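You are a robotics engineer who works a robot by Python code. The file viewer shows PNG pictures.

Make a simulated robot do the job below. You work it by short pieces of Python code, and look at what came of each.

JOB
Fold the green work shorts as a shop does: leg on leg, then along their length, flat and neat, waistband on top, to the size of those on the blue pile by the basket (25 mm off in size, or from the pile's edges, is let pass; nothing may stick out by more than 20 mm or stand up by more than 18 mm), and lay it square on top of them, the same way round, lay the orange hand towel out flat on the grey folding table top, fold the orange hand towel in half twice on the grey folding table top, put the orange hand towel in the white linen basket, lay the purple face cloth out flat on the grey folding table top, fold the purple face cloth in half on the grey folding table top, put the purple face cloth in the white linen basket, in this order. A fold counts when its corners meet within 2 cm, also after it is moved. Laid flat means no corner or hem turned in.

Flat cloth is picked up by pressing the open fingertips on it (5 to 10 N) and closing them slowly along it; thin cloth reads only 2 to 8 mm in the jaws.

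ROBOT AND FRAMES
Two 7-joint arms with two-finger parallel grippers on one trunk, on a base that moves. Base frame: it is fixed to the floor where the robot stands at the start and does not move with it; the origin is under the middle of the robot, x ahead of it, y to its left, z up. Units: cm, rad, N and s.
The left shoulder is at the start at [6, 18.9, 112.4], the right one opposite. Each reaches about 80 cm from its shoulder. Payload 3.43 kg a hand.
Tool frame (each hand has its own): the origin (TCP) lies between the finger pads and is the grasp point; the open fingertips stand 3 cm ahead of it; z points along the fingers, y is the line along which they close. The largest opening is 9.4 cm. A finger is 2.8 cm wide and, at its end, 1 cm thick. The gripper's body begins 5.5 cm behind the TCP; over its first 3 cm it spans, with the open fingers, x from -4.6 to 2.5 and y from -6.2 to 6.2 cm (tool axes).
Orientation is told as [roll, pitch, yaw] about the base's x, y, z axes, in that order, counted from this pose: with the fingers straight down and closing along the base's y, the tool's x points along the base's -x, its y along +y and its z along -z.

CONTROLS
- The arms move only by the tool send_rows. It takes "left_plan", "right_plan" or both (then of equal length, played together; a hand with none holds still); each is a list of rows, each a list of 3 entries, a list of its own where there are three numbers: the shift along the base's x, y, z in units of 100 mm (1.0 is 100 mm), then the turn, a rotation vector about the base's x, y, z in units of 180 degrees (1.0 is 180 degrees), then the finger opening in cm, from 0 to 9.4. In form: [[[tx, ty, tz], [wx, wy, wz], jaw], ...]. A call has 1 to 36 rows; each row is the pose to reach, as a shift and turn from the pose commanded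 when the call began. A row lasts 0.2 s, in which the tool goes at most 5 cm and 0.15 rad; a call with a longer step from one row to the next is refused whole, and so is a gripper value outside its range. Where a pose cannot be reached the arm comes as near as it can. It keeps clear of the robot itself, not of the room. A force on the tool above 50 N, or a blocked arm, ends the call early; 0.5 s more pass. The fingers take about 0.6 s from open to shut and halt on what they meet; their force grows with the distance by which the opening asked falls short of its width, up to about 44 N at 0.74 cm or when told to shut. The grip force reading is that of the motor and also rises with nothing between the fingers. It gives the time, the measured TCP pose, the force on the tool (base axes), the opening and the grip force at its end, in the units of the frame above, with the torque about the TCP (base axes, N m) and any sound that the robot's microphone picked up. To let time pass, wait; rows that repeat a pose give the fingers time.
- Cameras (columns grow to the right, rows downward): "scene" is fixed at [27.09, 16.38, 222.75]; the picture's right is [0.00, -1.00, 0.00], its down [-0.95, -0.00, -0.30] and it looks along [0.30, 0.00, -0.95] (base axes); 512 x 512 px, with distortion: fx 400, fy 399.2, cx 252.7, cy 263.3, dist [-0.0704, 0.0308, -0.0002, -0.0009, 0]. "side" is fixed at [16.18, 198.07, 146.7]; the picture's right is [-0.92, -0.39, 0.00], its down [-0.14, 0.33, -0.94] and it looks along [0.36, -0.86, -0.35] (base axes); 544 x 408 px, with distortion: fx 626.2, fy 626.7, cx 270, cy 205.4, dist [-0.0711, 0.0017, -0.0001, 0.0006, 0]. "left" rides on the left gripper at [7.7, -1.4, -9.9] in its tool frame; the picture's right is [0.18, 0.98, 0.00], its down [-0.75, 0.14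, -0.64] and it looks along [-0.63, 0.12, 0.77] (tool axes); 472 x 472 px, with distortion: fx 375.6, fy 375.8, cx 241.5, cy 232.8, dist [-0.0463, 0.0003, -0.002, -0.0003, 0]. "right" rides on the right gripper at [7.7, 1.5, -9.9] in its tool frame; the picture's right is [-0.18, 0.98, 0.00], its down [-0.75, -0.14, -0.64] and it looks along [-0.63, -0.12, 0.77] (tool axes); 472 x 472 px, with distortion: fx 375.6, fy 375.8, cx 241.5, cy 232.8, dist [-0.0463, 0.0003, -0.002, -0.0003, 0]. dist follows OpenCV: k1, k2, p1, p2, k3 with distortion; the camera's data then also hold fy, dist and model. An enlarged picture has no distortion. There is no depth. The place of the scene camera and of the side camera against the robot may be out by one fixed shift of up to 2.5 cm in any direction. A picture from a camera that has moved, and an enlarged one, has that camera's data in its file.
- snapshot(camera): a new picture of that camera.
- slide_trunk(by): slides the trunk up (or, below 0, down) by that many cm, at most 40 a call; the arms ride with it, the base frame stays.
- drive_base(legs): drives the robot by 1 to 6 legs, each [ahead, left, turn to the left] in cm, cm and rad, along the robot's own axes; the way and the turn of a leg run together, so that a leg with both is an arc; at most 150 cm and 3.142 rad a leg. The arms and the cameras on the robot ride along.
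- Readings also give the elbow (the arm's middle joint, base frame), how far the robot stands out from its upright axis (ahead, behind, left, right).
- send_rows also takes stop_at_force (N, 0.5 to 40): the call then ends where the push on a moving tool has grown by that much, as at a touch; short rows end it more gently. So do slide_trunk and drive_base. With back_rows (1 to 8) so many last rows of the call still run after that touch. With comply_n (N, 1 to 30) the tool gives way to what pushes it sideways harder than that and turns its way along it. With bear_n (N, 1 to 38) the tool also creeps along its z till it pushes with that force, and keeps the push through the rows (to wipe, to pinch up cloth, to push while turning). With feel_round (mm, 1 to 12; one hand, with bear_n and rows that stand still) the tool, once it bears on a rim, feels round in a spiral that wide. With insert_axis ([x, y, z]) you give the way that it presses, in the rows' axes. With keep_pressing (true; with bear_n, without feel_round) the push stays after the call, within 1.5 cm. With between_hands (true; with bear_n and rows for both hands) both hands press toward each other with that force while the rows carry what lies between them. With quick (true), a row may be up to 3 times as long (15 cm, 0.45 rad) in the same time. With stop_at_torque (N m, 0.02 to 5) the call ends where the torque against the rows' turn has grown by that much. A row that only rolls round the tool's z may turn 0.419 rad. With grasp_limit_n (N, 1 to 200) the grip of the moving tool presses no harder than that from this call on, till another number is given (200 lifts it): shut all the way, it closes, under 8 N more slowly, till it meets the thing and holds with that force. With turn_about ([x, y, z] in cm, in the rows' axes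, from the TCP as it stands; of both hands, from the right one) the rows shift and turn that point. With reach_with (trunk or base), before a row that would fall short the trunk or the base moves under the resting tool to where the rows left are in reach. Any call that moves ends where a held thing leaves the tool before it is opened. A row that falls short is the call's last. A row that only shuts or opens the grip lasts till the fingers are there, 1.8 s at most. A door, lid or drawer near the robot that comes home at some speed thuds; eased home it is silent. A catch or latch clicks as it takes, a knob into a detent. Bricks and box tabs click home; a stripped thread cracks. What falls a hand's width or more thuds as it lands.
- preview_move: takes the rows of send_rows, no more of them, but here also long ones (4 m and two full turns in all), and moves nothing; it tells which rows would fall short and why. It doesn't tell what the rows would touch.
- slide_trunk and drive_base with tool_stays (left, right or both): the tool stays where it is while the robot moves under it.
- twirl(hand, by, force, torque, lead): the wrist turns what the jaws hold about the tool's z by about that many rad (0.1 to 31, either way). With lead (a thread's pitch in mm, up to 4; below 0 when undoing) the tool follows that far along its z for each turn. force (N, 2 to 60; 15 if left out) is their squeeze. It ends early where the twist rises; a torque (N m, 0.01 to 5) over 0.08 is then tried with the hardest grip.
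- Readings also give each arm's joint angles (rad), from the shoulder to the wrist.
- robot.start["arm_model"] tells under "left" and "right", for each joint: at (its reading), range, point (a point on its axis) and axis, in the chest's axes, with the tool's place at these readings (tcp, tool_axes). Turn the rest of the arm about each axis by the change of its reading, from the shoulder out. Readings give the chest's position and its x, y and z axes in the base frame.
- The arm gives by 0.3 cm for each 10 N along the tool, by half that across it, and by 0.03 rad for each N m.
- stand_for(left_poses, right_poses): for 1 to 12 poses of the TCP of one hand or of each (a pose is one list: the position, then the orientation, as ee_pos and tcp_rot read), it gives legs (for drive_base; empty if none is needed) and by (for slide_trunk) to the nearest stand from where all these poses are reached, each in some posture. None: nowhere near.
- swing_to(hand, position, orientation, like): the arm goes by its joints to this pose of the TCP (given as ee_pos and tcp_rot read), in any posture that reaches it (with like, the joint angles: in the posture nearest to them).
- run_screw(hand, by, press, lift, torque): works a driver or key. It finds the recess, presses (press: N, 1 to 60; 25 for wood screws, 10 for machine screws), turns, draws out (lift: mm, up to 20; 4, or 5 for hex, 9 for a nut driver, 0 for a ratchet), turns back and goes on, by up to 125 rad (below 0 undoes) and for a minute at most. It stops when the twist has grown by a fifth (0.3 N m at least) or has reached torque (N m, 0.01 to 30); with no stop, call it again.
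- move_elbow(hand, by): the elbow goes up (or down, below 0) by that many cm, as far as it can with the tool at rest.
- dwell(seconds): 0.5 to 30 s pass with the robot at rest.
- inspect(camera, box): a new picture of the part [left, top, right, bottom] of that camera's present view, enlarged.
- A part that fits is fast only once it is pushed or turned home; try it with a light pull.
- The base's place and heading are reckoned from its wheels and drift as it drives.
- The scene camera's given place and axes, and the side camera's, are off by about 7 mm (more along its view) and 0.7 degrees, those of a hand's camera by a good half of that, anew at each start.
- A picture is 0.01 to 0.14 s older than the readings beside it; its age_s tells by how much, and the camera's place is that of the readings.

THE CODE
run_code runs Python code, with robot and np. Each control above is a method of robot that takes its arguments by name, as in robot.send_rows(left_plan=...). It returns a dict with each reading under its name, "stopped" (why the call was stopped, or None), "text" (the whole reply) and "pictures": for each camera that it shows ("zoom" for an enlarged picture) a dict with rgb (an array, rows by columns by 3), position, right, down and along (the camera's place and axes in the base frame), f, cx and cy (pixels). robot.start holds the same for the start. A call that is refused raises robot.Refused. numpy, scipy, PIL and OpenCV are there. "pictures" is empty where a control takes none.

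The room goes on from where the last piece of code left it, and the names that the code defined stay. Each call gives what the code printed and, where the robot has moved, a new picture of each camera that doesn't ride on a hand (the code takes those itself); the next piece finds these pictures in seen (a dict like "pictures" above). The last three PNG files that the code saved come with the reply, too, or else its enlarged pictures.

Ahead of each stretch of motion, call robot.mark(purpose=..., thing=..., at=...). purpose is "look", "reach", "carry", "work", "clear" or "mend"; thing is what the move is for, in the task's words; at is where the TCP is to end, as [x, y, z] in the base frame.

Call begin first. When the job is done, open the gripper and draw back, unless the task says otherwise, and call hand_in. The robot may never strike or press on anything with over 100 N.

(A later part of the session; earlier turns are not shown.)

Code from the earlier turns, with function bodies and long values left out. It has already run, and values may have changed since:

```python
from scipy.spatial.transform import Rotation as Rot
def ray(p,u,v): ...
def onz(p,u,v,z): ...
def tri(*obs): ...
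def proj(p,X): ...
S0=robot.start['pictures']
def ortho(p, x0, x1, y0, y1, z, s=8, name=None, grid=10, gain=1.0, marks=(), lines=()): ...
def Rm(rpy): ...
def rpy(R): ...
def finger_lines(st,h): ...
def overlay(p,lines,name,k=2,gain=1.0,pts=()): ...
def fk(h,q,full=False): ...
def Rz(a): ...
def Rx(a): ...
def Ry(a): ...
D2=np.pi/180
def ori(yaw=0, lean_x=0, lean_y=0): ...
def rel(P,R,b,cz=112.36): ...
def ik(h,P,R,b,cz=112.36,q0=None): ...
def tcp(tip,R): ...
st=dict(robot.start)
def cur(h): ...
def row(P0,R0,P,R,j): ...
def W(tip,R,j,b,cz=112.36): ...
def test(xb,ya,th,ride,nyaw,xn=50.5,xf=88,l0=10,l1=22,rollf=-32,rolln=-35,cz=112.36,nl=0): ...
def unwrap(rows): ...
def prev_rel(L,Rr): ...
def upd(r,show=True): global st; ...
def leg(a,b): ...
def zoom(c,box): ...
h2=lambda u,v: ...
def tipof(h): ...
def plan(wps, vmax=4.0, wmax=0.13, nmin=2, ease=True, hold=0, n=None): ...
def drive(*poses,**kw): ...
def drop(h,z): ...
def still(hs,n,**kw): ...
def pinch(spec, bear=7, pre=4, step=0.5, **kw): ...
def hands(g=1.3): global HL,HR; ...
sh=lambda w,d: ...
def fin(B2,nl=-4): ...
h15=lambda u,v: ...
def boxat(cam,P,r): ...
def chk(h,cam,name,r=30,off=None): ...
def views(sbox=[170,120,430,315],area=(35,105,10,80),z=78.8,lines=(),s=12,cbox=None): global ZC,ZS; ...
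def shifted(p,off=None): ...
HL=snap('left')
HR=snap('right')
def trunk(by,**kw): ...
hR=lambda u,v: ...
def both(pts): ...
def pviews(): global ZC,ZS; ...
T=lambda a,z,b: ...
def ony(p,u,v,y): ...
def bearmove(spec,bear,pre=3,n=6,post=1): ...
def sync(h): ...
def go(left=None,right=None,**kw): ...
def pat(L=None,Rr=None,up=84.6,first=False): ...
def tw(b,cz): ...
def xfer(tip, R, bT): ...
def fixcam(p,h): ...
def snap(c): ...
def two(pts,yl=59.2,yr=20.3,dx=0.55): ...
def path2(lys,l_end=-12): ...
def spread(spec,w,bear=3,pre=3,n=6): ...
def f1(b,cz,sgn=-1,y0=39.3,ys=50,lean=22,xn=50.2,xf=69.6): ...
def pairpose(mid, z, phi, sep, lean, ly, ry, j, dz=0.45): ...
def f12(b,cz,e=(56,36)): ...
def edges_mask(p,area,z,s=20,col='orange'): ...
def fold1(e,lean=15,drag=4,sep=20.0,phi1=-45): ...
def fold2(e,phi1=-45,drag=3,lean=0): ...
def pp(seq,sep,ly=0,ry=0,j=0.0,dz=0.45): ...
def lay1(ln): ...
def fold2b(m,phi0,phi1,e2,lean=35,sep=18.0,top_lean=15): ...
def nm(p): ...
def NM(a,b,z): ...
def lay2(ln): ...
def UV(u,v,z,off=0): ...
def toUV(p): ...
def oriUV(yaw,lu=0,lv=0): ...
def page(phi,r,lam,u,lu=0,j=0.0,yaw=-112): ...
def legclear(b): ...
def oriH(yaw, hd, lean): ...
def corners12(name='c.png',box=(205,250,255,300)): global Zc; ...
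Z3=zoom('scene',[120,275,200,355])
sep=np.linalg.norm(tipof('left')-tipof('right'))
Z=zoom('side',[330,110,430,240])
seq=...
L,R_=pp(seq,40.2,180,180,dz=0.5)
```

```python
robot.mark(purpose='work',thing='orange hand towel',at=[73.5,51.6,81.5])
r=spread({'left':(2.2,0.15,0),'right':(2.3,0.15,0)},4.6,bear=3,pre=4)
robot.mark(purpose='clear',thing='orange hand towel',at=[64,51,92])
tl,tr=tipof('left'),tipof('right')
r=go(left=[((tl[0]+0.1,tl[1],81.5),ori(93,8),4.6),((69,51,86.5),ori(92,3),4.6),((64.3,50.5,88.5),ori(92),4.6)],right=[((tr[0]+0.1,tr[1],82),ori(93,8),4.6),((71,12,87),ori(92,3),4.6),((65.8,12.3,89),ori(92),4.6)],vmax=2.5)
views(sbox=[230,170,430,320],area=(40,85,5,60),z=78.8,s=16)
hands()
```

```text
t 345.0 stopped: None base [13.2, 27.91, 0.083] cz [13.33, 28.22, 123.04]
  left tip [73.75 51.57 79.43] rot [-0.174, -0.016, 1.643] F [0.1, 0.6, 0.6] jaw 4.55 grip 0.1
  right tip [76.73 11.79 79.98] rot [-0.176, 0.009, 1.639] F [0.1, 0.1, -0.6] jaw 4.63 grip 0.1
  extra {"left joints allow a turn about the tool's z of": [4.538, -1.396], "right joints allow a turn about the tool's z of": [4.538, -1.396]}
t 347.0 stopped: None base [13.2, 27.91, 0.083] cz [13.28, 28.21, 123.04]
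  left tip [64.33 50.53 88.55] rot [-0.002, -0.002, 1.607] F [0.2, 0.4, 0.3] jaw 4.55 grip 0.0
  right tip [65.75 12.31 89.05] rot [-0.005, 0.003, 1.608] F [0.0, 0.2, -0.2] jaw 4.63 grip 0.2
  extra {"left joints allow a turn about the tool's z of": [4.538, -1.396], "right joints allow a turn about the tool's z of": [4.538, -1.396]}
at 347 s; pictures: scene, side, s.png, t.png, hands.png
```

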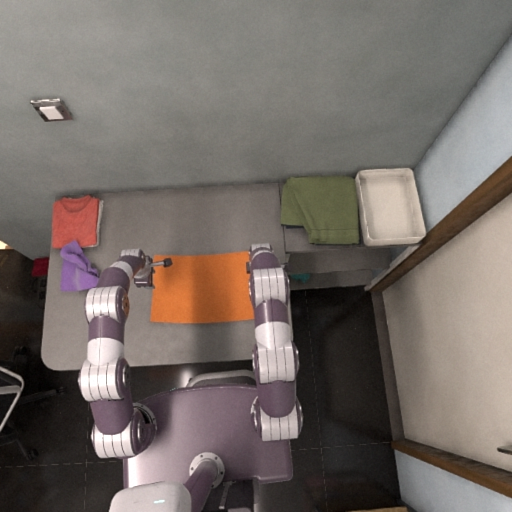

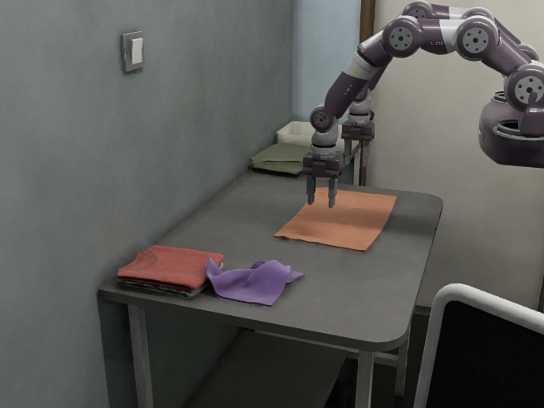

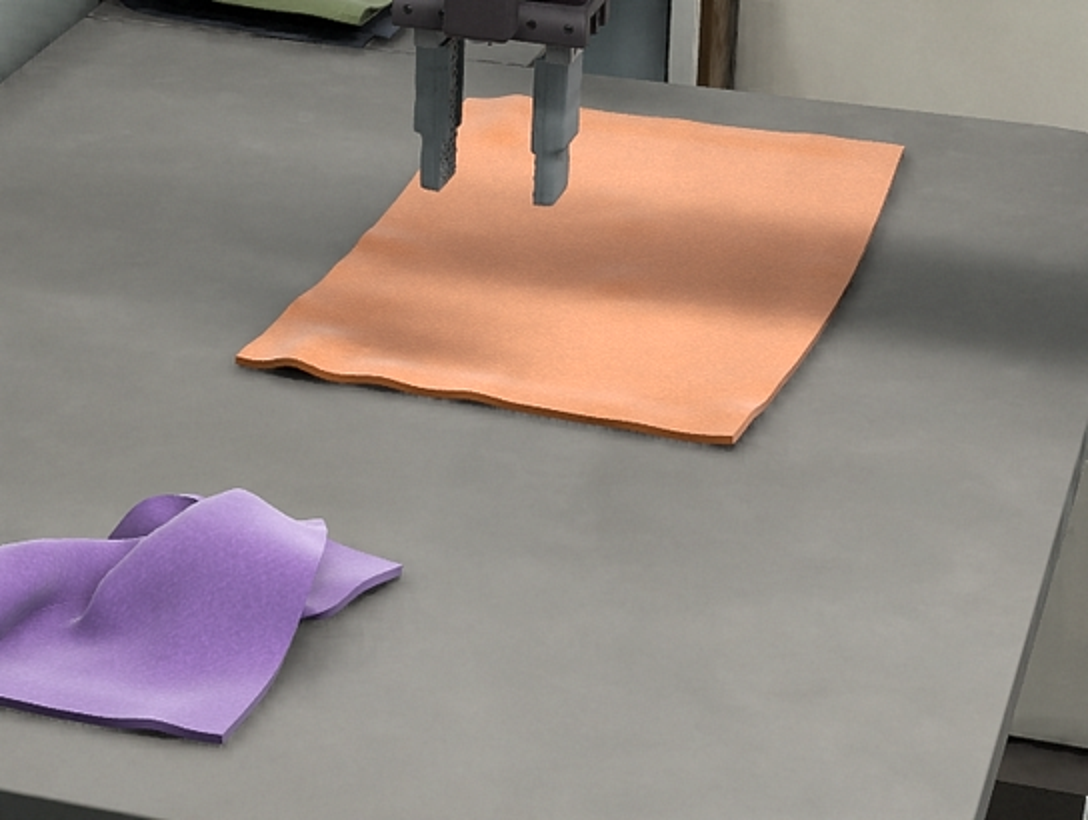

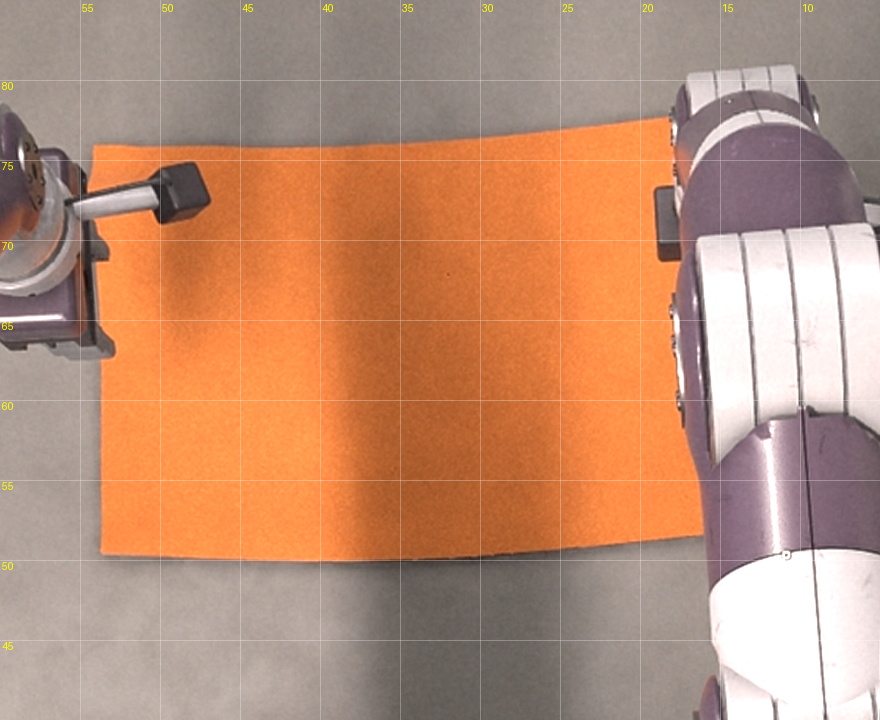

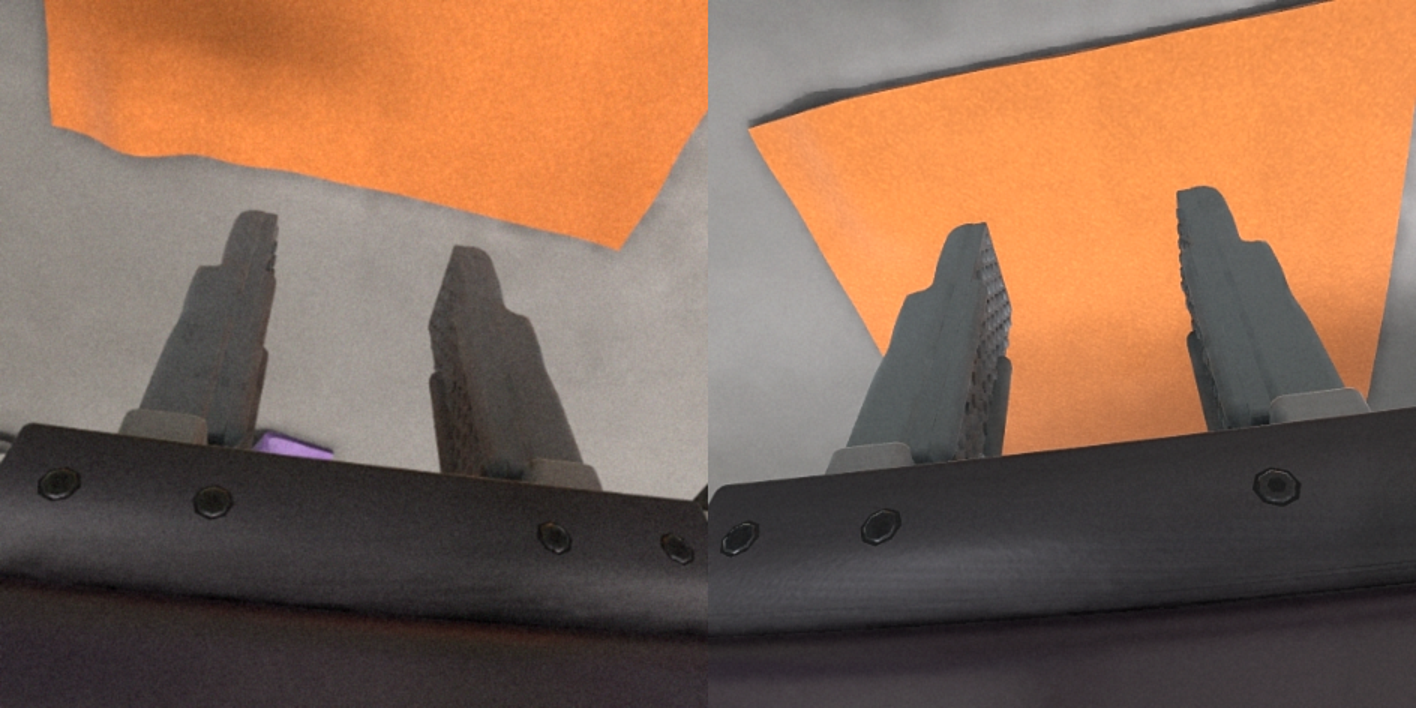

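```python
ZL=fixcam(zoom('left',[0,0,472,236]),'left');ZR=fixcam(zoom('right',[0,0,472,236]),'right')
ortho(ZL,46,82,40,57,78.35,s=30,name='a.png',gain=1.3,grid=2)
ortho(ZR,48,84,6,23,78.9,s=30,name='b.png',gain=1.1,grid=2)
def edge_x(p,area,z,ys):
    s=20;m=edges_mask(p,area,z,s=s);x0,x1,y0,y1=area;out=[]
    for y in ys:
        c=int(round((y1-y)*s));col=m[:,max(c-2,0):c+3].mean(1);on=np.where(col>60)[0]
        out.append((y,round(x1-on.max()/s,2),round(x1-on.min()/s,2)) if len(on) else (y,None,None))
    return out
print(edge_x(HL,(46,82,40,57),78.35,[52,51,50,49,48,47]))
print(edge_x(HR,(48,84,6,23),78.9,[10.5,11,12,13,14,15]))
print(st['robot stands out'] if 'robot stands out' in st else [k for k in st.keys()])
```

```text
[(52, np.float64(51.35), np.float64(76.85)), (51, np.float64(51.25), np.float64(76.8)), (50, np.float64(51.2), np.float64(76.7)), (49, np.float64(51.2), np.float64(76.65)), (48, np.float64(51.25), np.float64(75.35)), (47, np.float64(51.2), np.float64(70.4))]
[(10.5, np.float64(53.05), np.float64(79.6)), (11, np.float64(52.95), np.float64(79.55)), (12, np.float64(52.75), np.float64(79.45)), (13, np.float64(52.55), np.float64(79.3)), (14, np.float64(52.45), np.float64(79.15)), (15, np.float64(52.35), np.float64(79.05))]
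['stopped', 'text', 'time', 'left_ee_pos', 'left_tcp_rot', 'left_ft_force', 'left_wrist_torque', 'left_gripper_width', 'left_grip_force', 'left_joint angles', 'left_elbow', 'right_ee_pos', 'right_tcp_rot', 'right_ft_force', 'right_wrist_torque', 'right_gripper_width', 'right_grip_force', 'right_joint angles', 'right_elbow', 'trunk travel left (down, up)', 'robot x, y, heading', 'stands out', 'chest position', 'chest axes', 'pictures', 'arm_model', "left joints allow a turn about the tool's z of", "right joints allow a turn about the tool's z of", 'left_mean force', 'right_mean force', 'right hand out of reach, approached as far as the arm can', 'stopped in row 10 (right hand)', 'stopped in row 6 (left hand)', 'stopped in row 4 (left hand)', 'stopped in row 8 (right hand)']
at 347 s; pictures: a.png, b.png
```

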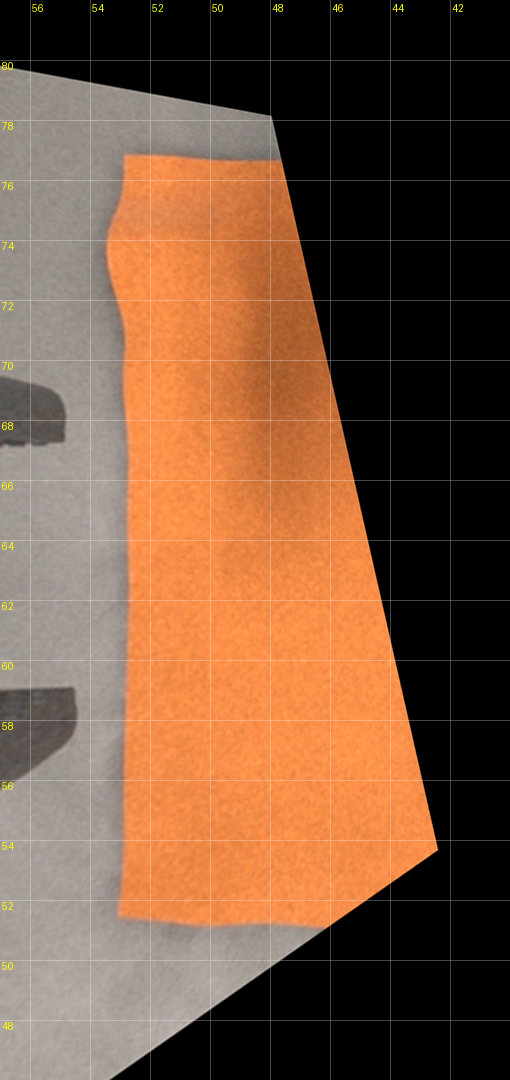

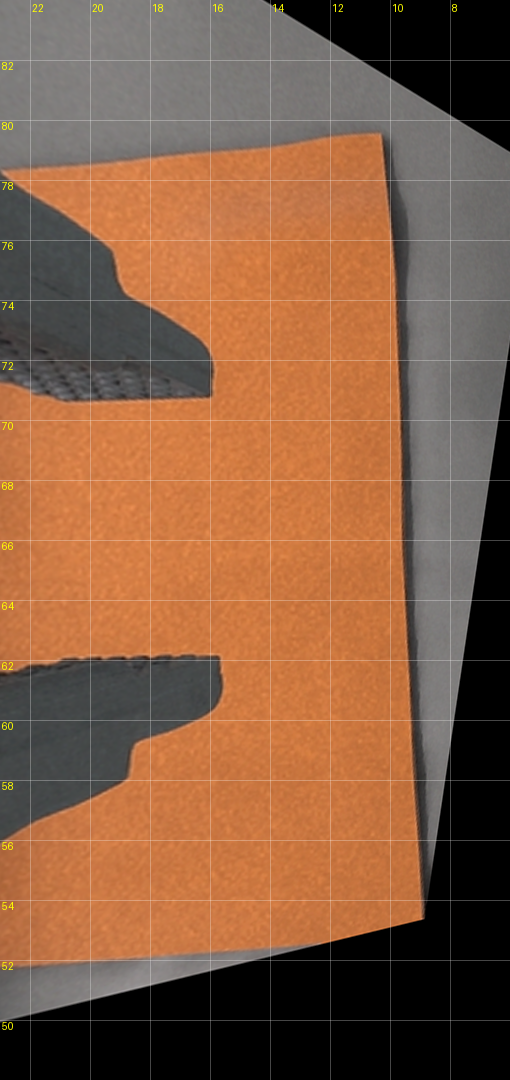

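```python
print(st['stands out'],st['trunk travel left (down, up)'])
overlay(S0['scene'],[],'a.png',k=2,gain=1.8)
Zc=zoom('scene',[100,300,320,420])
ortho(Zc,28,58,-8,60,78.3,s=16,name='b.png',gain=1.4,grid=2)
ortho(S0['scene'],28,58,-8,60,78.3,s=16,name='c.png',gain=1.4,grid=2)
```

```text
[58.0, 26.0, 26.0, 30.0] [-80.3, 18.7]
at 347 s; pictures: a.png, b.png, c.png
```

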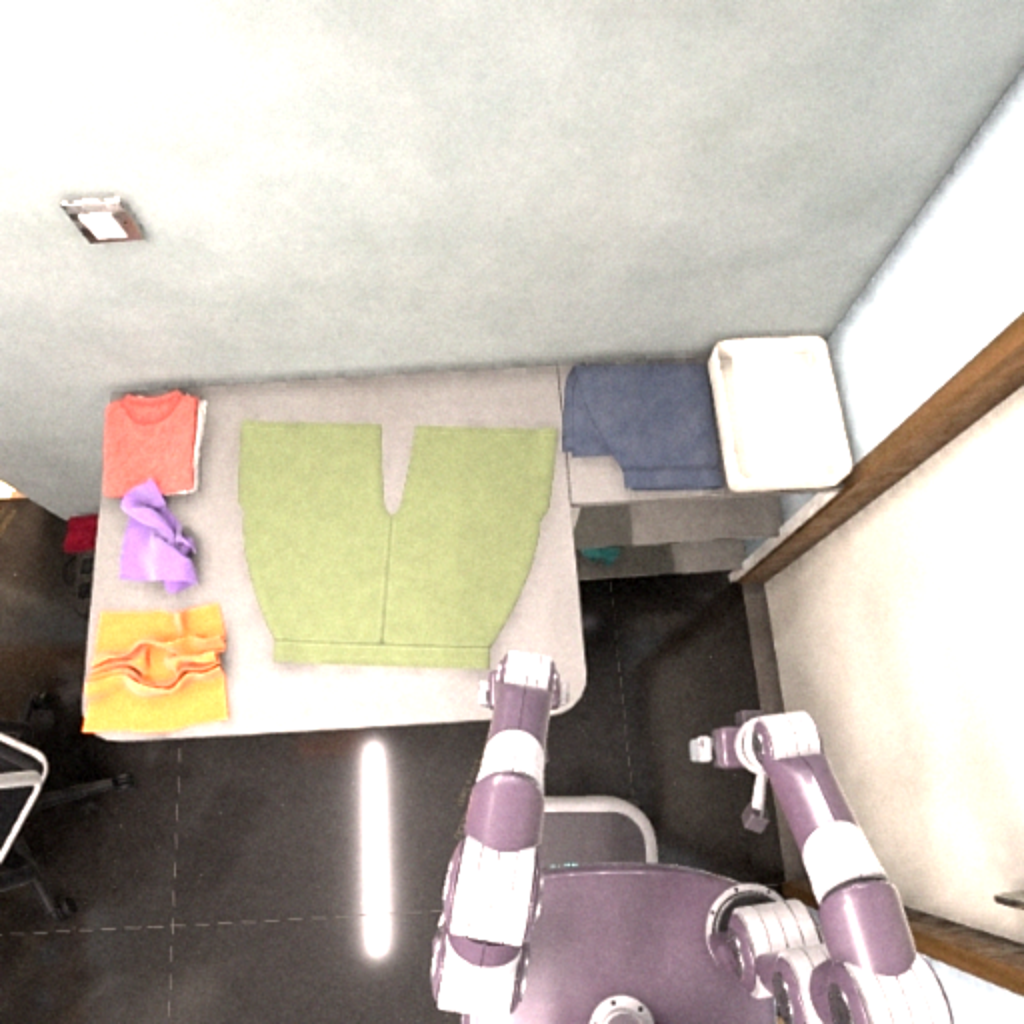

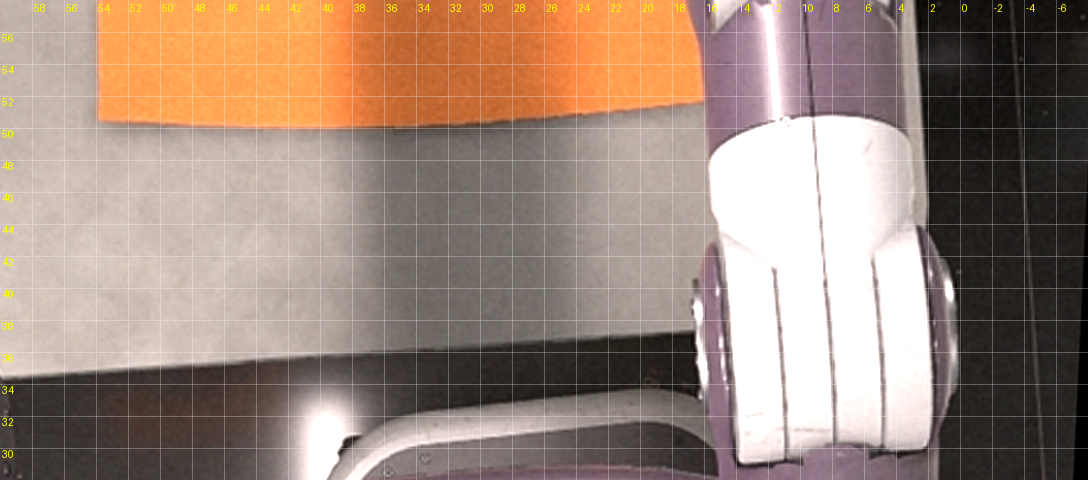

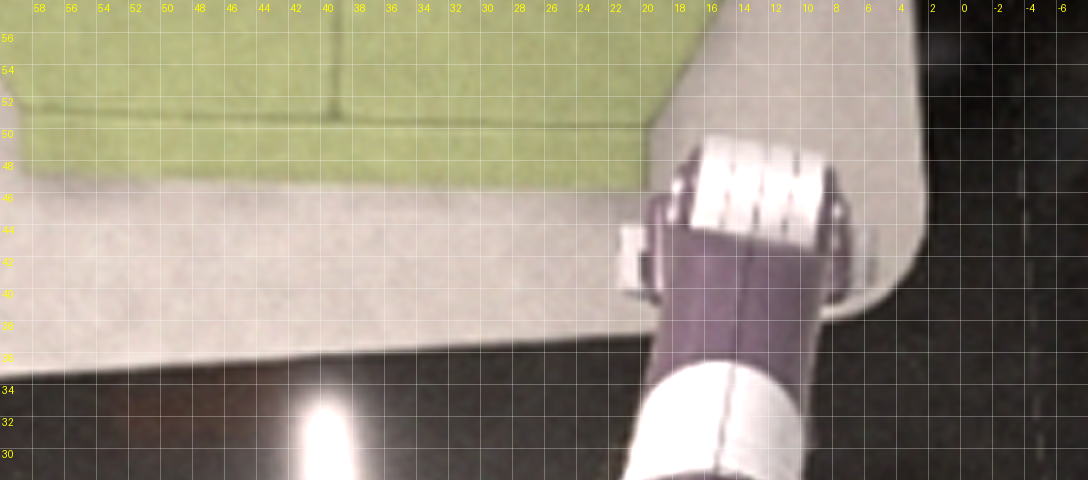

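```python
TA=3.7
def TT(u,v,off=(0.9,-1.0)):
    a=TA*D2;return np.array([38.3+v*np.cos(a)-u*np.sin(a)+off[0],1.7+v*np.sin(a)+u*np.cos(a)+off[1]])
def toT(p,off=(0,0)):
    a=TA*D2;d=np.array(p[:2])-[38.3+off[0],1.7+off[1]];return np.array([-d[0]*np.sin(a)+d[1]*np.cos(a),d[0]*np.cos(a)+d[1]*np.sin(a)])
b0=tuple(st['robot x, y, heading'])
def lay1(lean_end,uc=26.1):
    return [(TT(uc+3,14),93,-90+TA,0),(TT(uc,0),91,-90+TA,0),(TT(uc,1.8),89.2,-90+TA,-2),(TT(uc,4.7),87.6,-90+TA,-8),(TT(uc,7.6),84.8,-90+TA,-lean_end*0.55),(TT(uc,10),81.8,-90+TA,-lean_end*0.85),(TT(uc,11.6),79.6,-90+TA,-lean_end)]
for bx in(13.2,11,9):
  for le in(30,22):
    L,R_=pp(lay1(le),38.7,180,180)
    b=(bx,27.9,0.083)
    print(bx,le,prev_rel([W(*w,b,123) for w in L],[W(*w,b,123) for w in R_])[:600]);print()
```

```text
13.2 30 every row is in reach

13.2 22 every row is in reach

11 30 every row is in reach

11 22 every row is in reach

9 30 every row is in reach

9 22 every row is in reach
at 347 s; pictures: scene, side
```

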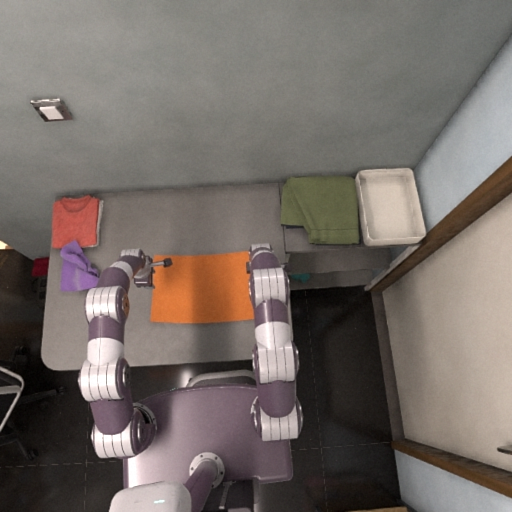

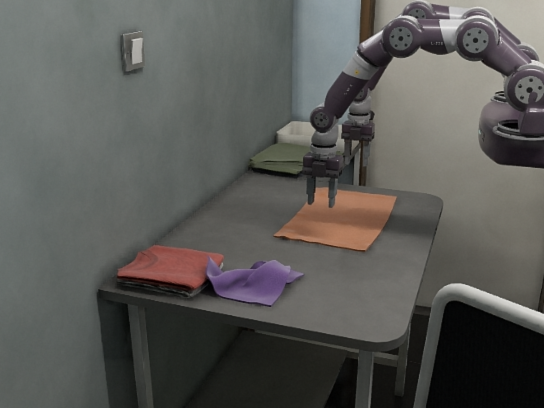

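```python
Uv=np.array([-np.sin(TA*D2),np.cos(TA*D2),0]);Vv=np.array([np.cos(TA*D2),np.sin(TA*D2),0])
def Rpage(th,pitch=0):
    R0=np.c_[Uv,[0,0,1],Vv]
    return Rot.from_rotvec(Uv*pitch*D2).as_matrix()@Rot.from_rotvec(-Vv*th*D2).as_matrix()@R0   # pitch>0: fingers point down
def P3(u,v,z,off=(0.9,-1.0)): return np.r_[TT(u,v,off),z]
page=[(-1.5,0,78.9,0),(-1.5,7,78.9,0),(2,7,85,35),(9,7,92,65),(18,7,97,90),(25,7,95,115),(32,7,89,140),(37,7,83.5,165),(39.5,7,81.5,180)]
for b,cz in(((-4,38,0.065),123),((-4,38,0.065),110),((0,38,0.065),123),((4,36,0.065),123),((0,30,0.065),123),((0,30,0.065),110)):
    Rr=[W(P3(0,0,92),oriH(-45,4,30),5,b,cz),W(P3(-1.5,-3,84),Rpage(0,35),8,b,cz)]+[W(P3(u,v,z),Rpage(th),0,b,cz) for u,v,z,th in page]
    Lw=[W(P3(50,14,100),ori(0),4.6,b,cz)]*len(Rr)
    print(b,cz,prev_rel(Lw,Rr)[:700]);print()
```

```text
(-4, 38, 0.065) 123 right hand would fall short: row 3, 4, 5, 6, 7, 8, 9, 10, 11 (row 3: joint 3, 6 at its end (1 is at the shoulder); short by 6.5 cm and 0.838 rad; another posture of the arm reaches the last pose; with reach_with the robot looks for a place from which the rows are in reach)

(-4, 38, 0.065) 110 left hand would fall short: row 1, 2, 3, 4, 5, 6, 7, 8, 9, 10, 11 (row 1: joint 6 at its end (1 is at the shoulder); short by 5.9 cm and 0.349 rad; the last pose is in reach with the trunk moved by 10.0 cm; with reach_with the robot looks for a place from which the rows are in reach)
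right hand would fall short: row 3, 4, 5, 6, 7, 8, 9, 10, 11 (row 3: joint 3, 6 at its end (1 is at the shoulder); short by 6.0 cm and 0.768 rad; another posture of the arm reaches the last pose; with reach_with the robot looks for a place from which the rows are in reach)

(0, 38, 0.065) 123 right hand would fall short: row 3, 4, 5, 6, 7, 8, 9, 10, 11 (row 3: joint 3, 6 at its end (1 is at the shoulder); short by 6.9 cm and 0.873 rad; the last pose is in reach with the trunk moved by -10.0 cm; with reach_with the robot looks for a place from which the rows are in reach)

(4, 36, 0.065) 123 right hand would fall short: row 3, 4, 5, 6, 7, 8, 9, 10, 11 (row 3: joint 3, 6 at its end (1 is at the shoulder); short by 7.3 cm and 0.908 rad; the last pose is in reach with the trunk moved by -40.0 cm; with reach_with the robot looks for a place from which the rows are in reach)

(0, 30, 0.065) 123 right hand would fall short: row 2, 3, 4, 5, 6, 7, 8, 9, 10, 11 (row 2: joint 3, 6 at its end (1 is at the shoulder); short by 1.8 cm and 0.175 rad; the last pose is in reach with the trunk moved by -10.0 cm; with reach_with the robot looks for a place from which the rows are in reach)

(0, 30, 0.065) 110 left hand would fall short: row 1, 2, 3, 4, 5, 6, 7, 8, 9, 10, 11 (row 1: joint 6 at its end (1 is at the shoulder); short by 2.1 cm and 0.122 rad; the last pose is in reach with the trunk moved by 5.0 cm; with reach_with the robot looks for a place from which the rows are in reach)
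right hand would fall short: row 3, 4, 5, 6, 7, 8, 9, 10, 11 (row 3: joint 3, 6 at its end (1 is at the shoulder); short by 7.0 cm and 0.873 rad; another posture of the arm reaches the last pose; with reach_with the robot looks for a place from which the rows are in reach)
at 347 s; pictures: scene, side
```

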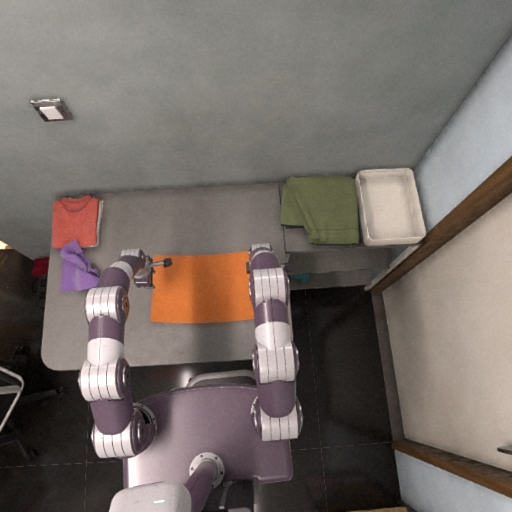

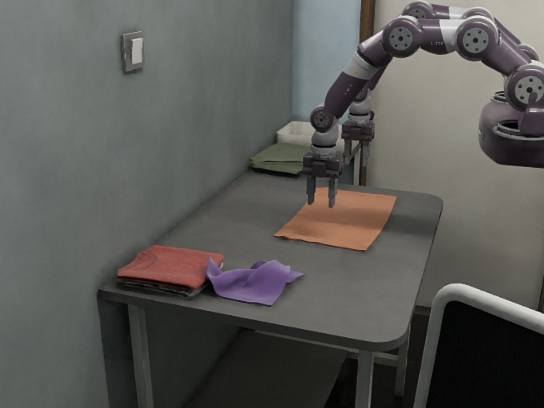

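```python
np.set_printoptions(precision=2,suppress=True,linewidth=150)
def chain(h,poses,b,cz,q0,show=True):
    q=np.array(q0,float);out=[]
    for t,R in poses:
        q,e=ik(h,tcp(t,R),R,b,cz,q);pts=fk(h,q,True)[2]
        out.append((q,e))
        if show: print(q,round(e,2),'elbow',pts[3],'wrist',pts[5])
    return out
PG=[(P3(u,v,z),Rpage(th)) for u,v,z,th in page]
for b,cz in(((-4,38,0.065),123),((-4,38,0.065),110),((0,30,0.065),115),((-4,30,0.065),100)):
    print(b,cz);chain('right',PG,b,cz,[0.5,0.9,0.8,1.8,0,-1.4,1.5])
```

```text
(-4, 38, 0.065) 123
[ 1.11  1.81  0.48  0.97 -1.11 -1.62  1.46] 0.0 elbow [ 17.06 -41.3  -16.83] wrist [ 17.18 -41.51 -44.1 ]
[ 0.89  1.86  0.39  0.88 -0.89 -1.57  1.58] 0.0 elbow [ 21.86 -38.65 -17.08] wrist [ 24.18 -41.52 -44.1 ]
[ 0.81  1.52  0.63  1.15 -0.81 -1.68  0.85] 0.0 elbow [ 24.73 -38.6  -10.75] wrist [ 24.19 -38.02 -38.  ]
[ 0.59  1.2   0.82  1.45 -0.61 -1.85  0.25] 0.0 elbow [ 28.84 -34.12  -4.31] wrist [ 24.19 -31.02 -31.  ]
[ 0.17  0.96  0.99  1.62 -0.19 -1.99 -0.08] 0.0 elbow [ 32.01 -23.36   0.09] wrist [ 24.19 -22.02 -26.  ]
[-0.21  1.04  0.97  1.55  0.23 -1.98 -0.34] 0.0 elbow [ 31.89 -13.38  -1.89] wrist [ 24.2  -15.02 -28.  ]
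[-0.54  1.3   0.84  1.32  0.56 -1.85 -0.7 ] 0.0 elbow [28.89 -5.21 -7.29] wrist [ 24.2   -8.02 -34.  ]
[-0.72  1.56  0.67  1.11  0.73 -1.72 -1.17] 0.0 elbow [ 25.76  -1.64 -12.31] wrist [ 24.2   -3.02 -39.5 ]
[-0.79  1.68  0.57  1.03  0.79 -1.66 -1.48] 0.0 elbow [ 24.26  -0.43 -14.24] wrist [ 24.2   -0.52 -41.5 ]
(-4, 38, 0.065) 110
[ 1.11  1.23  0.75  1.4  -1.12 -1.67  1.36] 0.0 elbow [ 18.45 -44.1   -3.99] wrist [ 17.18 -41.51 -31.1 ]
[ 0.89  1.26  0.67  1.33 -0.9  -1.64  1.48] 0.0 elbow [ 23.95 -41.25  -3.84] wrist [ 24.18 -41.52 -31.1 ]
[ 0.81  0.97  0.82  1.53 -0.82 -1.69  0.83] 0.0 elbow [ 25.13 -39.02   2.23] wrist [ 24.19 -38.02 -25.  ]
[ 0.59  0.65  0.93  1.82 -0.6  -1.78  0.29] 0.0 elbow [ 27.11 -32.97   9.04] wrist [ 24.19 -31.02 -18.  ]
[ 0.17  0.44  0.95  2.04 -0.18 -1.86 -0.05] 0.0 elbow [ 28.53 -22.76  13.91] wrist [ 24.19 -22.02 -13.  ]
[-0.21  0.52  0.97  1.98  0.22 -1.89 -0.37] 0.0 elbow [ 29.37 -13.91  11.75] wrist [ 24.2  -15.02 -15.  ]
[-0.54  0.78  0.92  1.76  0.56 -1.84 -0.71] 0.0 elbow [28.66 -5.35  5.77] wrist [ 24.2   -8.02 -21.  ]
[-0.71  1.03  0.82  1.56  0.73 -1.77 -1.13] 0.0 elbow [27.01 -0.56  0.51] wrist [ 24.2   -3.02 -26.5 ]
[-0.79  1.13  0.75  1.48  0.8  -1.72 -1.41] 0.0 elbow [25.97  1.28 -1.35] wrist [ 24.2   -0.52 -28.5 ]
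(0, 30, 0.065) 115
[ 1.08  1.41  0.88  1.32 -1.12 -1.79  1.16] 0.0 elbow [ 17.99 -41.21 -10.37] wrist [ 13.71 -33.27 -36.1 ]
[ 0.77  1.4   0.8   1.28 -0.8  -1.81  1.33] 0.0 elbow [ 24.85 -37.32  -9.46] wrist [ 20.71 -33.27 -36.1 ]
[ 0.64  1.13  0.95  1.49 -0.68 -1.91  0.69] 0.0 elbow [ 27.22 -34.58  -3.96] wrist [ 20.71 -29.77 -30.  ]
[ 0.26  0.69  1.27  1.61 -0.28 -1.99  0.32] 0.0 elbow [ 28.61 -24.85   3.02] wrist [ 20.72 -22.77 -23.  ]
[-0.33  0.49  1.22  1.81  0.36 -1.94  0.13] 0.0 elbow [ 27.35 -11.48   8.35] wrist [ 20.72 -13.77 -18.  ]
[-0.69  0.62  1.13  1.71  0.71 -1.81 -0.23] 0.0 elbow [24.67 -3.53  6.78] wrist [ 20.72  -6.77 -20.  ]
[-0.91  0.93  0.97  1.46  0.92 -1.7  -0.7 ] 0.0 elbow [22.23  2.2   1.15] wrist [ 20.73   0.23 -26.  ]
[-1.02  1.22  0.79  1.25  1.02 -1.63 -1.21] 0.0 elbow [20.48  4.86 -4.24] wrist [ 20.73   5.23 -31.5 ]
[-1.06  1.34  0.69  1.16  1.06 -1.59 -1.53] 0.0 elbow [19.62  5.77 -6.33] wrist [ 20.73   7.73 -33.5 ]
(-4, 30, 0.065) 100
[ 0.89  0.78  0.96  1.8  -0.93 -1.82  1.25] 0.0 elbow [ 22.35 -39.33   5.13] wrist [ 17.7  -33.53 -21.1 ]
[ 0.66  0.81  0.86  1.72 -0.68 -1.76  1.42] 0.0 elbow [ 27.17 -35.47   5.99] wrist [ 24.7  -33.53 -21.1 ]
[ 0.54  0.54  0.91  1.91 -0.55 -1.76  0.85] 0.0 elbow [ 26.86 -31.32  12.15] wrist [ 24.71 -30.03 -15.  ]
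[ 0.22  0.26  0.86  2.17 -0.22 -1.72  0.4 ] 0.0 elbow [ 25.27 -23.16  19.26] wrist [ 24.71 -23.03  -8.  ]
[-0.25  0.11  0.72  2.31  0.25 -1.56 -0.  ] 0.0 elbow [ 21.17 -14.93  24.02] wrist [ 24.71 -14.03  -3.  ]
[-0.56  0.25  0.68  2.21  0.56 -1.57 -0.44] 0.0 elbow [21.81 -8.85 22.05] wrist [24.72 -7.03 -5.  ]
[-0.79  0.55  0.65  1.99  0.79 -1.6  -0.84] 0.0 elbow [23.06 -1.67 16.17] wrist [ 24.72  -0.03 -11.  ]
[-0.9   0.8   0.58  1.79  0.9  -1.59 -1.29] 0.0 elbow [23.04  2.86 10.63] wrist [ 24.72   4.97 -16.5 ]
[-0.95  0.91  0.52  1.7   0.95 -1.57 -1.58] 0.0 elbow [22.59  4.52  8.52] wrist [ 24.72   7.47 -18.5 ]
at 347 s; pictures: none, as the robot has not moved
```

```python
robot.mark(purpose='reach',thing='orange hand towel',at=[63.35,50.5,81.3])
r=go(left=[((63.35,50.5,81.5),ori(91),4.6),((63.35,50.5,78.7),ori(91),4.6)],right=[((65.4,11.9,82),ori(94),4.6),((65.4,11.9,79.2),ori(94),4.6)],vmax=2.5)
r=pinch({'left':(0,0,0),'right':(0,0,0)},bear=7,pre=4)
hands()
Z=zoom('side',[260,180,410,270]);overlay(Z,[],'s.png',gain=1.4)
```

```text
t 348.4 stopped: None base [13.2, 27.91, 0.083] cz [13.32, 28.22, 123.05]
  left tip [63.36 50.56 78.69] rot [0.004, -0.002, 1.59] F [0.5, 0.3, 0.5] jaw 4.55 grip 0.1
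  right tip [65.37 11.93 79.17] rot [0.002, 0.004, 1.639] F [0.1, -0.2, 0.1] jaw 4.63 grip 0.1
  extra {"left joints allow a turn about the tool's z of": [4.538, -1.396], "right joints allow a turn about the tool's z of": [4.538, -1.396]}
t 358.4 stopped: None base [13.2, 27.91, 0.083] cz [13.13, 28.18, 123.05]
  left tip [63.41 50.55 78.23] rot [-0.003, 0.002, 1.59] F [-0.2, 0.3, 7.3] jaw 0.44 grip 43.9
  right tip [65.42 11.98 78.73] rot [-0.007, 0.005, 1.641] F [1.1, 0.3, 6.3] jaw 0.57 grip 9.7
  extra {'left_mean force': [-0.45, 0.25, 6.56], 'right_mean force': [0.74, -0.01, 6.31], "left joints allow a turn about the tool's z of": [4.538, -1.396], "right joints allow a turn about the tool's z of": [4.538, -1.396]}
at 358 s; pictures: scene, side, hands.png, s.png
```

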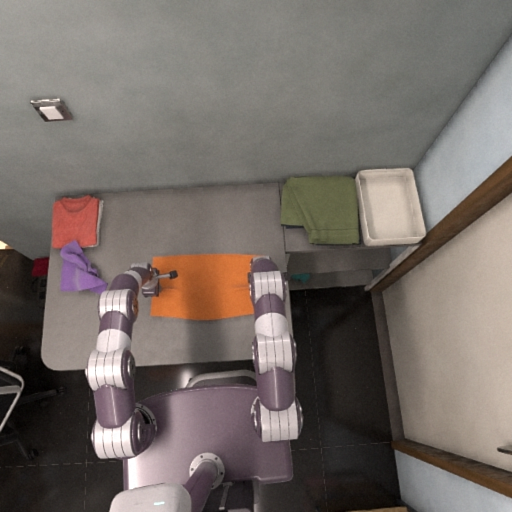

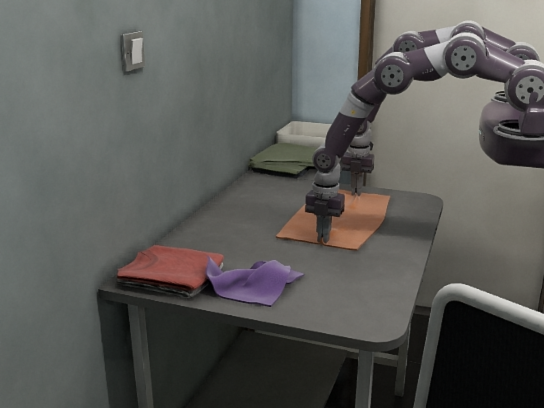

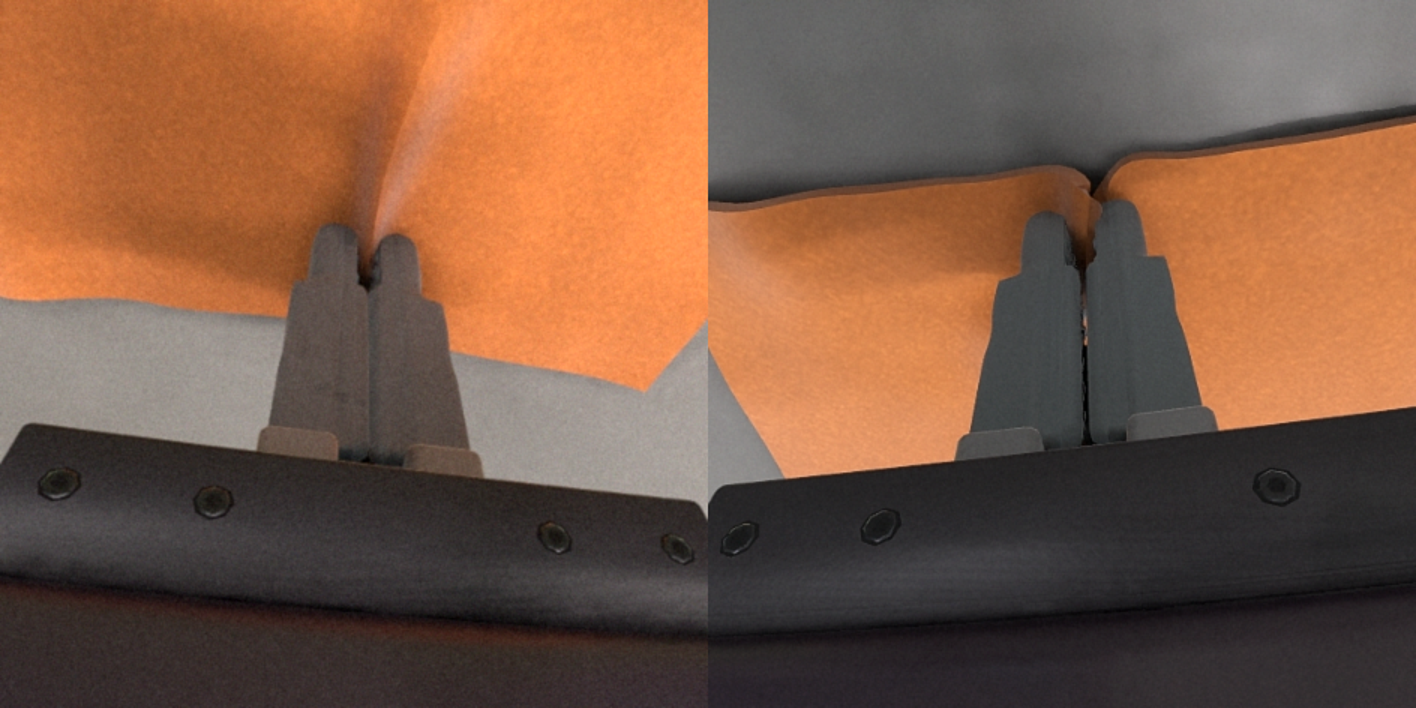

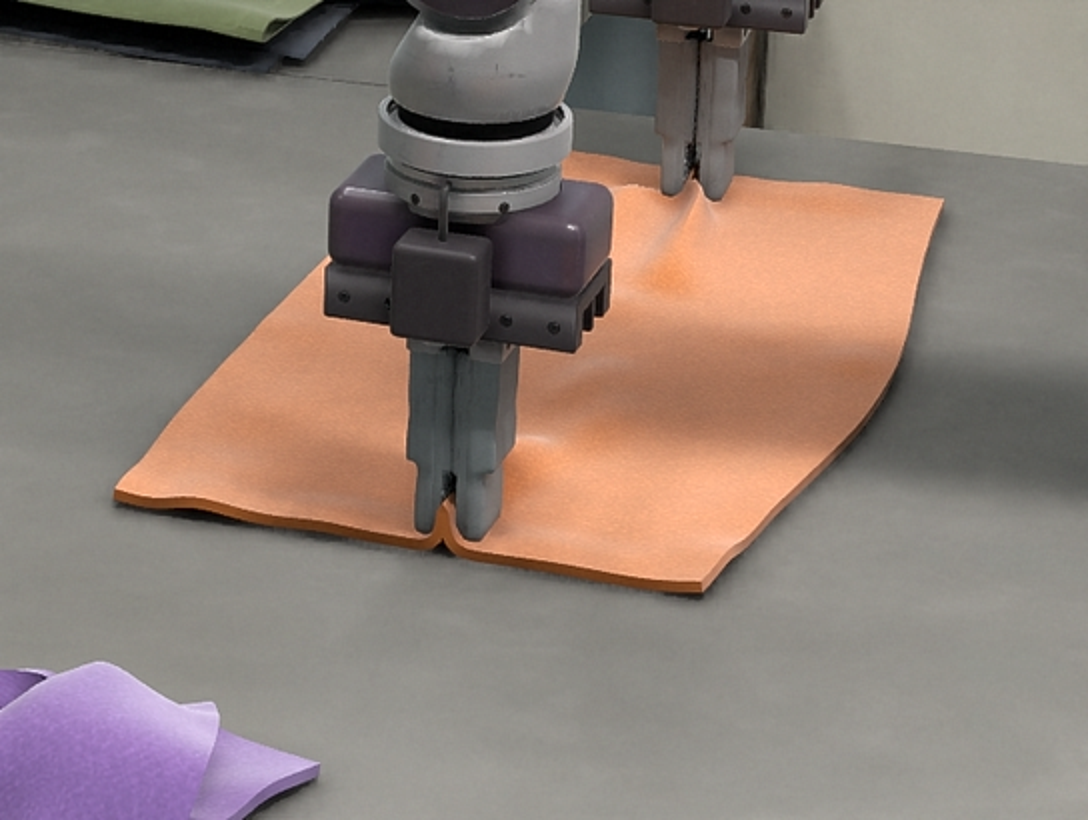

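```python
r=still(['right'],3,grasp_limit_n=200)
hands()
ZS=zoom('side',[260,180,410,270])
pts={'farL':(114,489),'nearL':(702,583),'nearR':(944,199)}
for k,(u,v) in pts.items(): print(k,onz(ZS,u/2,v/2,78.75))
print('pinchL',onz(ZS,443/2,535/2,78.75))
Zc=zoom('scene',[135,235,285,335]);ortho(Zc,45,82,5,60,78.8,s=18,name='t.png',gain=1.25,grid=2)
print(edge_x(Zc,(45,82,5,60),78.8,[53,52,51,50,45,40,30,20,18]))
```

```text
t 359.1 stopped: None base [13.2, 27.91, 0.083] cz [13.16, 28.17, 123.05]
  left tip [63.41 50.55 78.23] rot [-0.002, 0.002, 1.59] F [-0.1, 0.5, 6.8] jaw 0.44 grip 43.9
  right tip [65.42 11.98 78.72] rot [-0.007, 0.005, 1.641] F [0.7, -0.1, 7.1] jaw 0.57 grip 10.5
  extra {'left_mean force': [-0.32, 0.38, 7.16], 'right_mean force': [0.65, 0.01, 7.44], "right joints allow a turn about the tool's z of": [4.538, -1.396]}
farL [75.52 53.94 78.75]
nearL [52.93 53.5  78.75]
nearR [54.01 10.09 78.75]
pinchL [62.81 53.13 78.75]
[(53, np.float64(52.5), np.float64(75.3)), (52, np.float64(52.45), np.float64(75.3)), (51, np.float64(52.4), np.float64(75.4)), (50, np.float64(52.35), np.float64(75.5)), (45, np.float64(51.95), np.float64(75.9)), (40, np.float64(51.5), np.float64(76.2)), (30, np.float64(51.45), np.float64(76.5)), (20, np.float64(52.95), np.float64(76.35)), (18, np.float64(53.25), np.float64(76.25))]
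at 359 s; pictures: scene, side, hands.png, t.png
```

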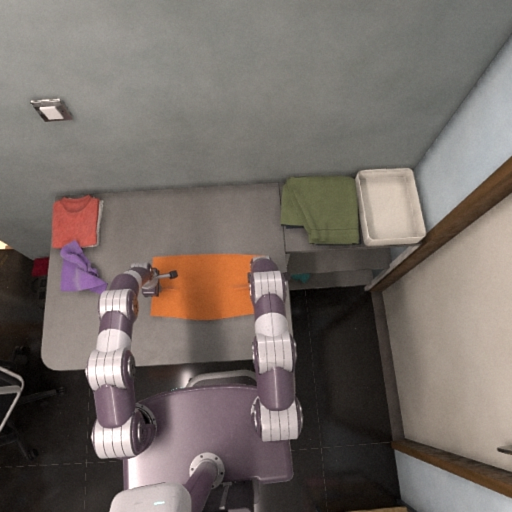

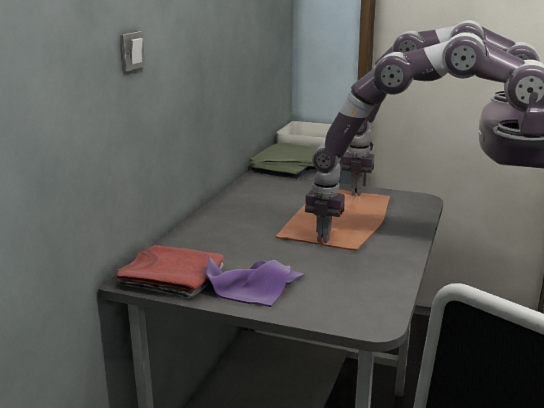

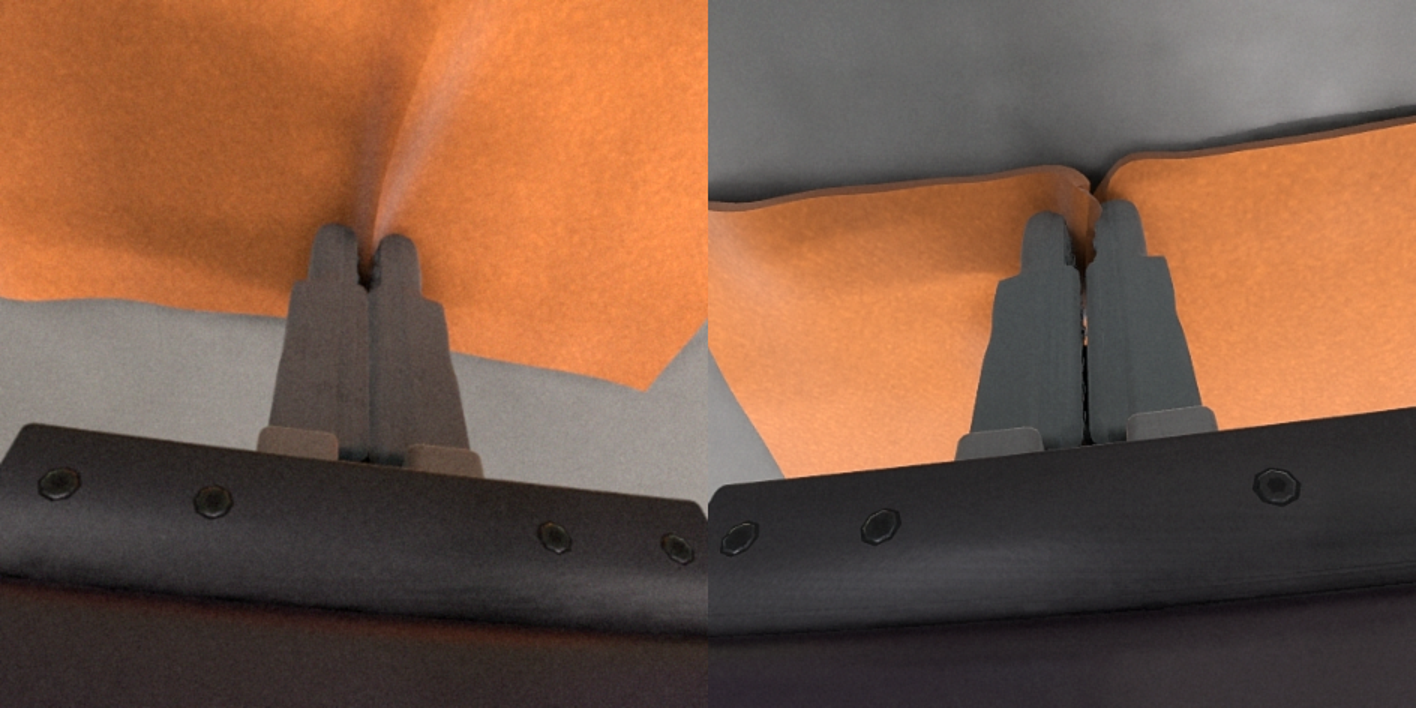

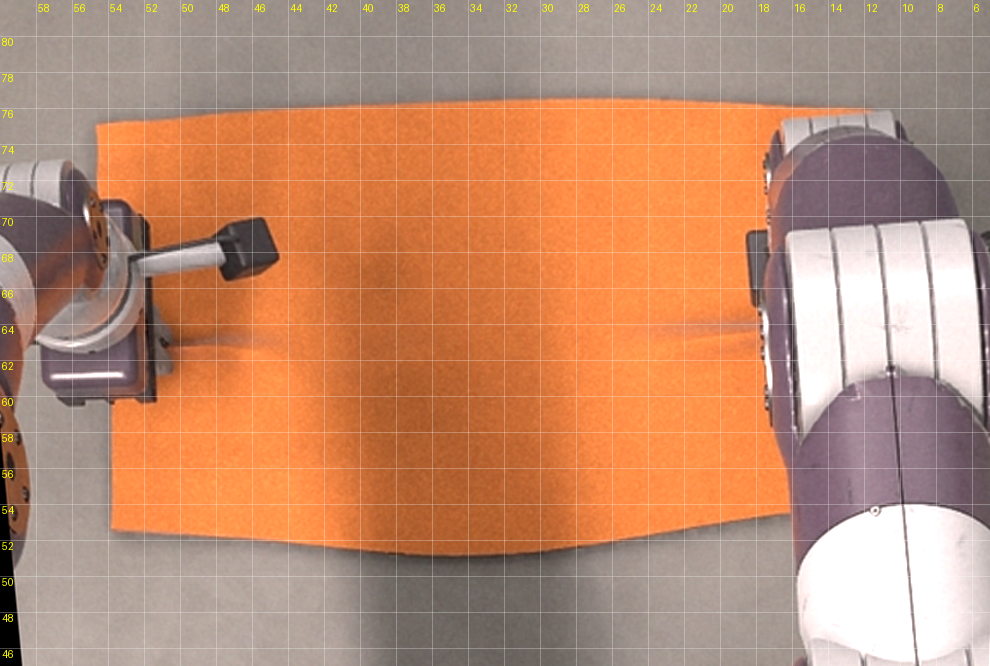

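```python
ortho(HR,52,80,6,23,78.9,s=30,name='b.png',gain=1.1,grid=2)
print(edge_x(HR,(48,84,6,23),78.9,[10.5,11,12,13,14,15]))
print(edge_x(HL,(46,82,40,57),78.35,[52,51,50,49,48,47]))
ZS=zoom('side',[335,180,395,225]);overlay(ZS,[],'s.png',gain=1.4)
```

```text
[(10.5, np.float64(57.45), np.float64(75.45)), (11, np.float64(57.3), np.float64(75.75)), (12, np.float64(57.05), np.float64(76.3)), (13, np.float64(56.8), np.float64(76.85)), (14, np.float64(56.55), np.float64(77.35)), (15, np.float64(56.25), np.float64(77.5))]
[(52, np.float64(53.65), np.float64(72.95)), (51, np.float64(53.5), np.float64(72.75)), (50, np.float64(53.5), np.float64(72.55)), (49, np.float64(54.15), np.float64(72.4)), (48, np.float64(54.8), np.float64(72.2)), (47, np.float64(55.45), np.float64(72.05))]
at 359 s; pictures: b.png, s.png
```

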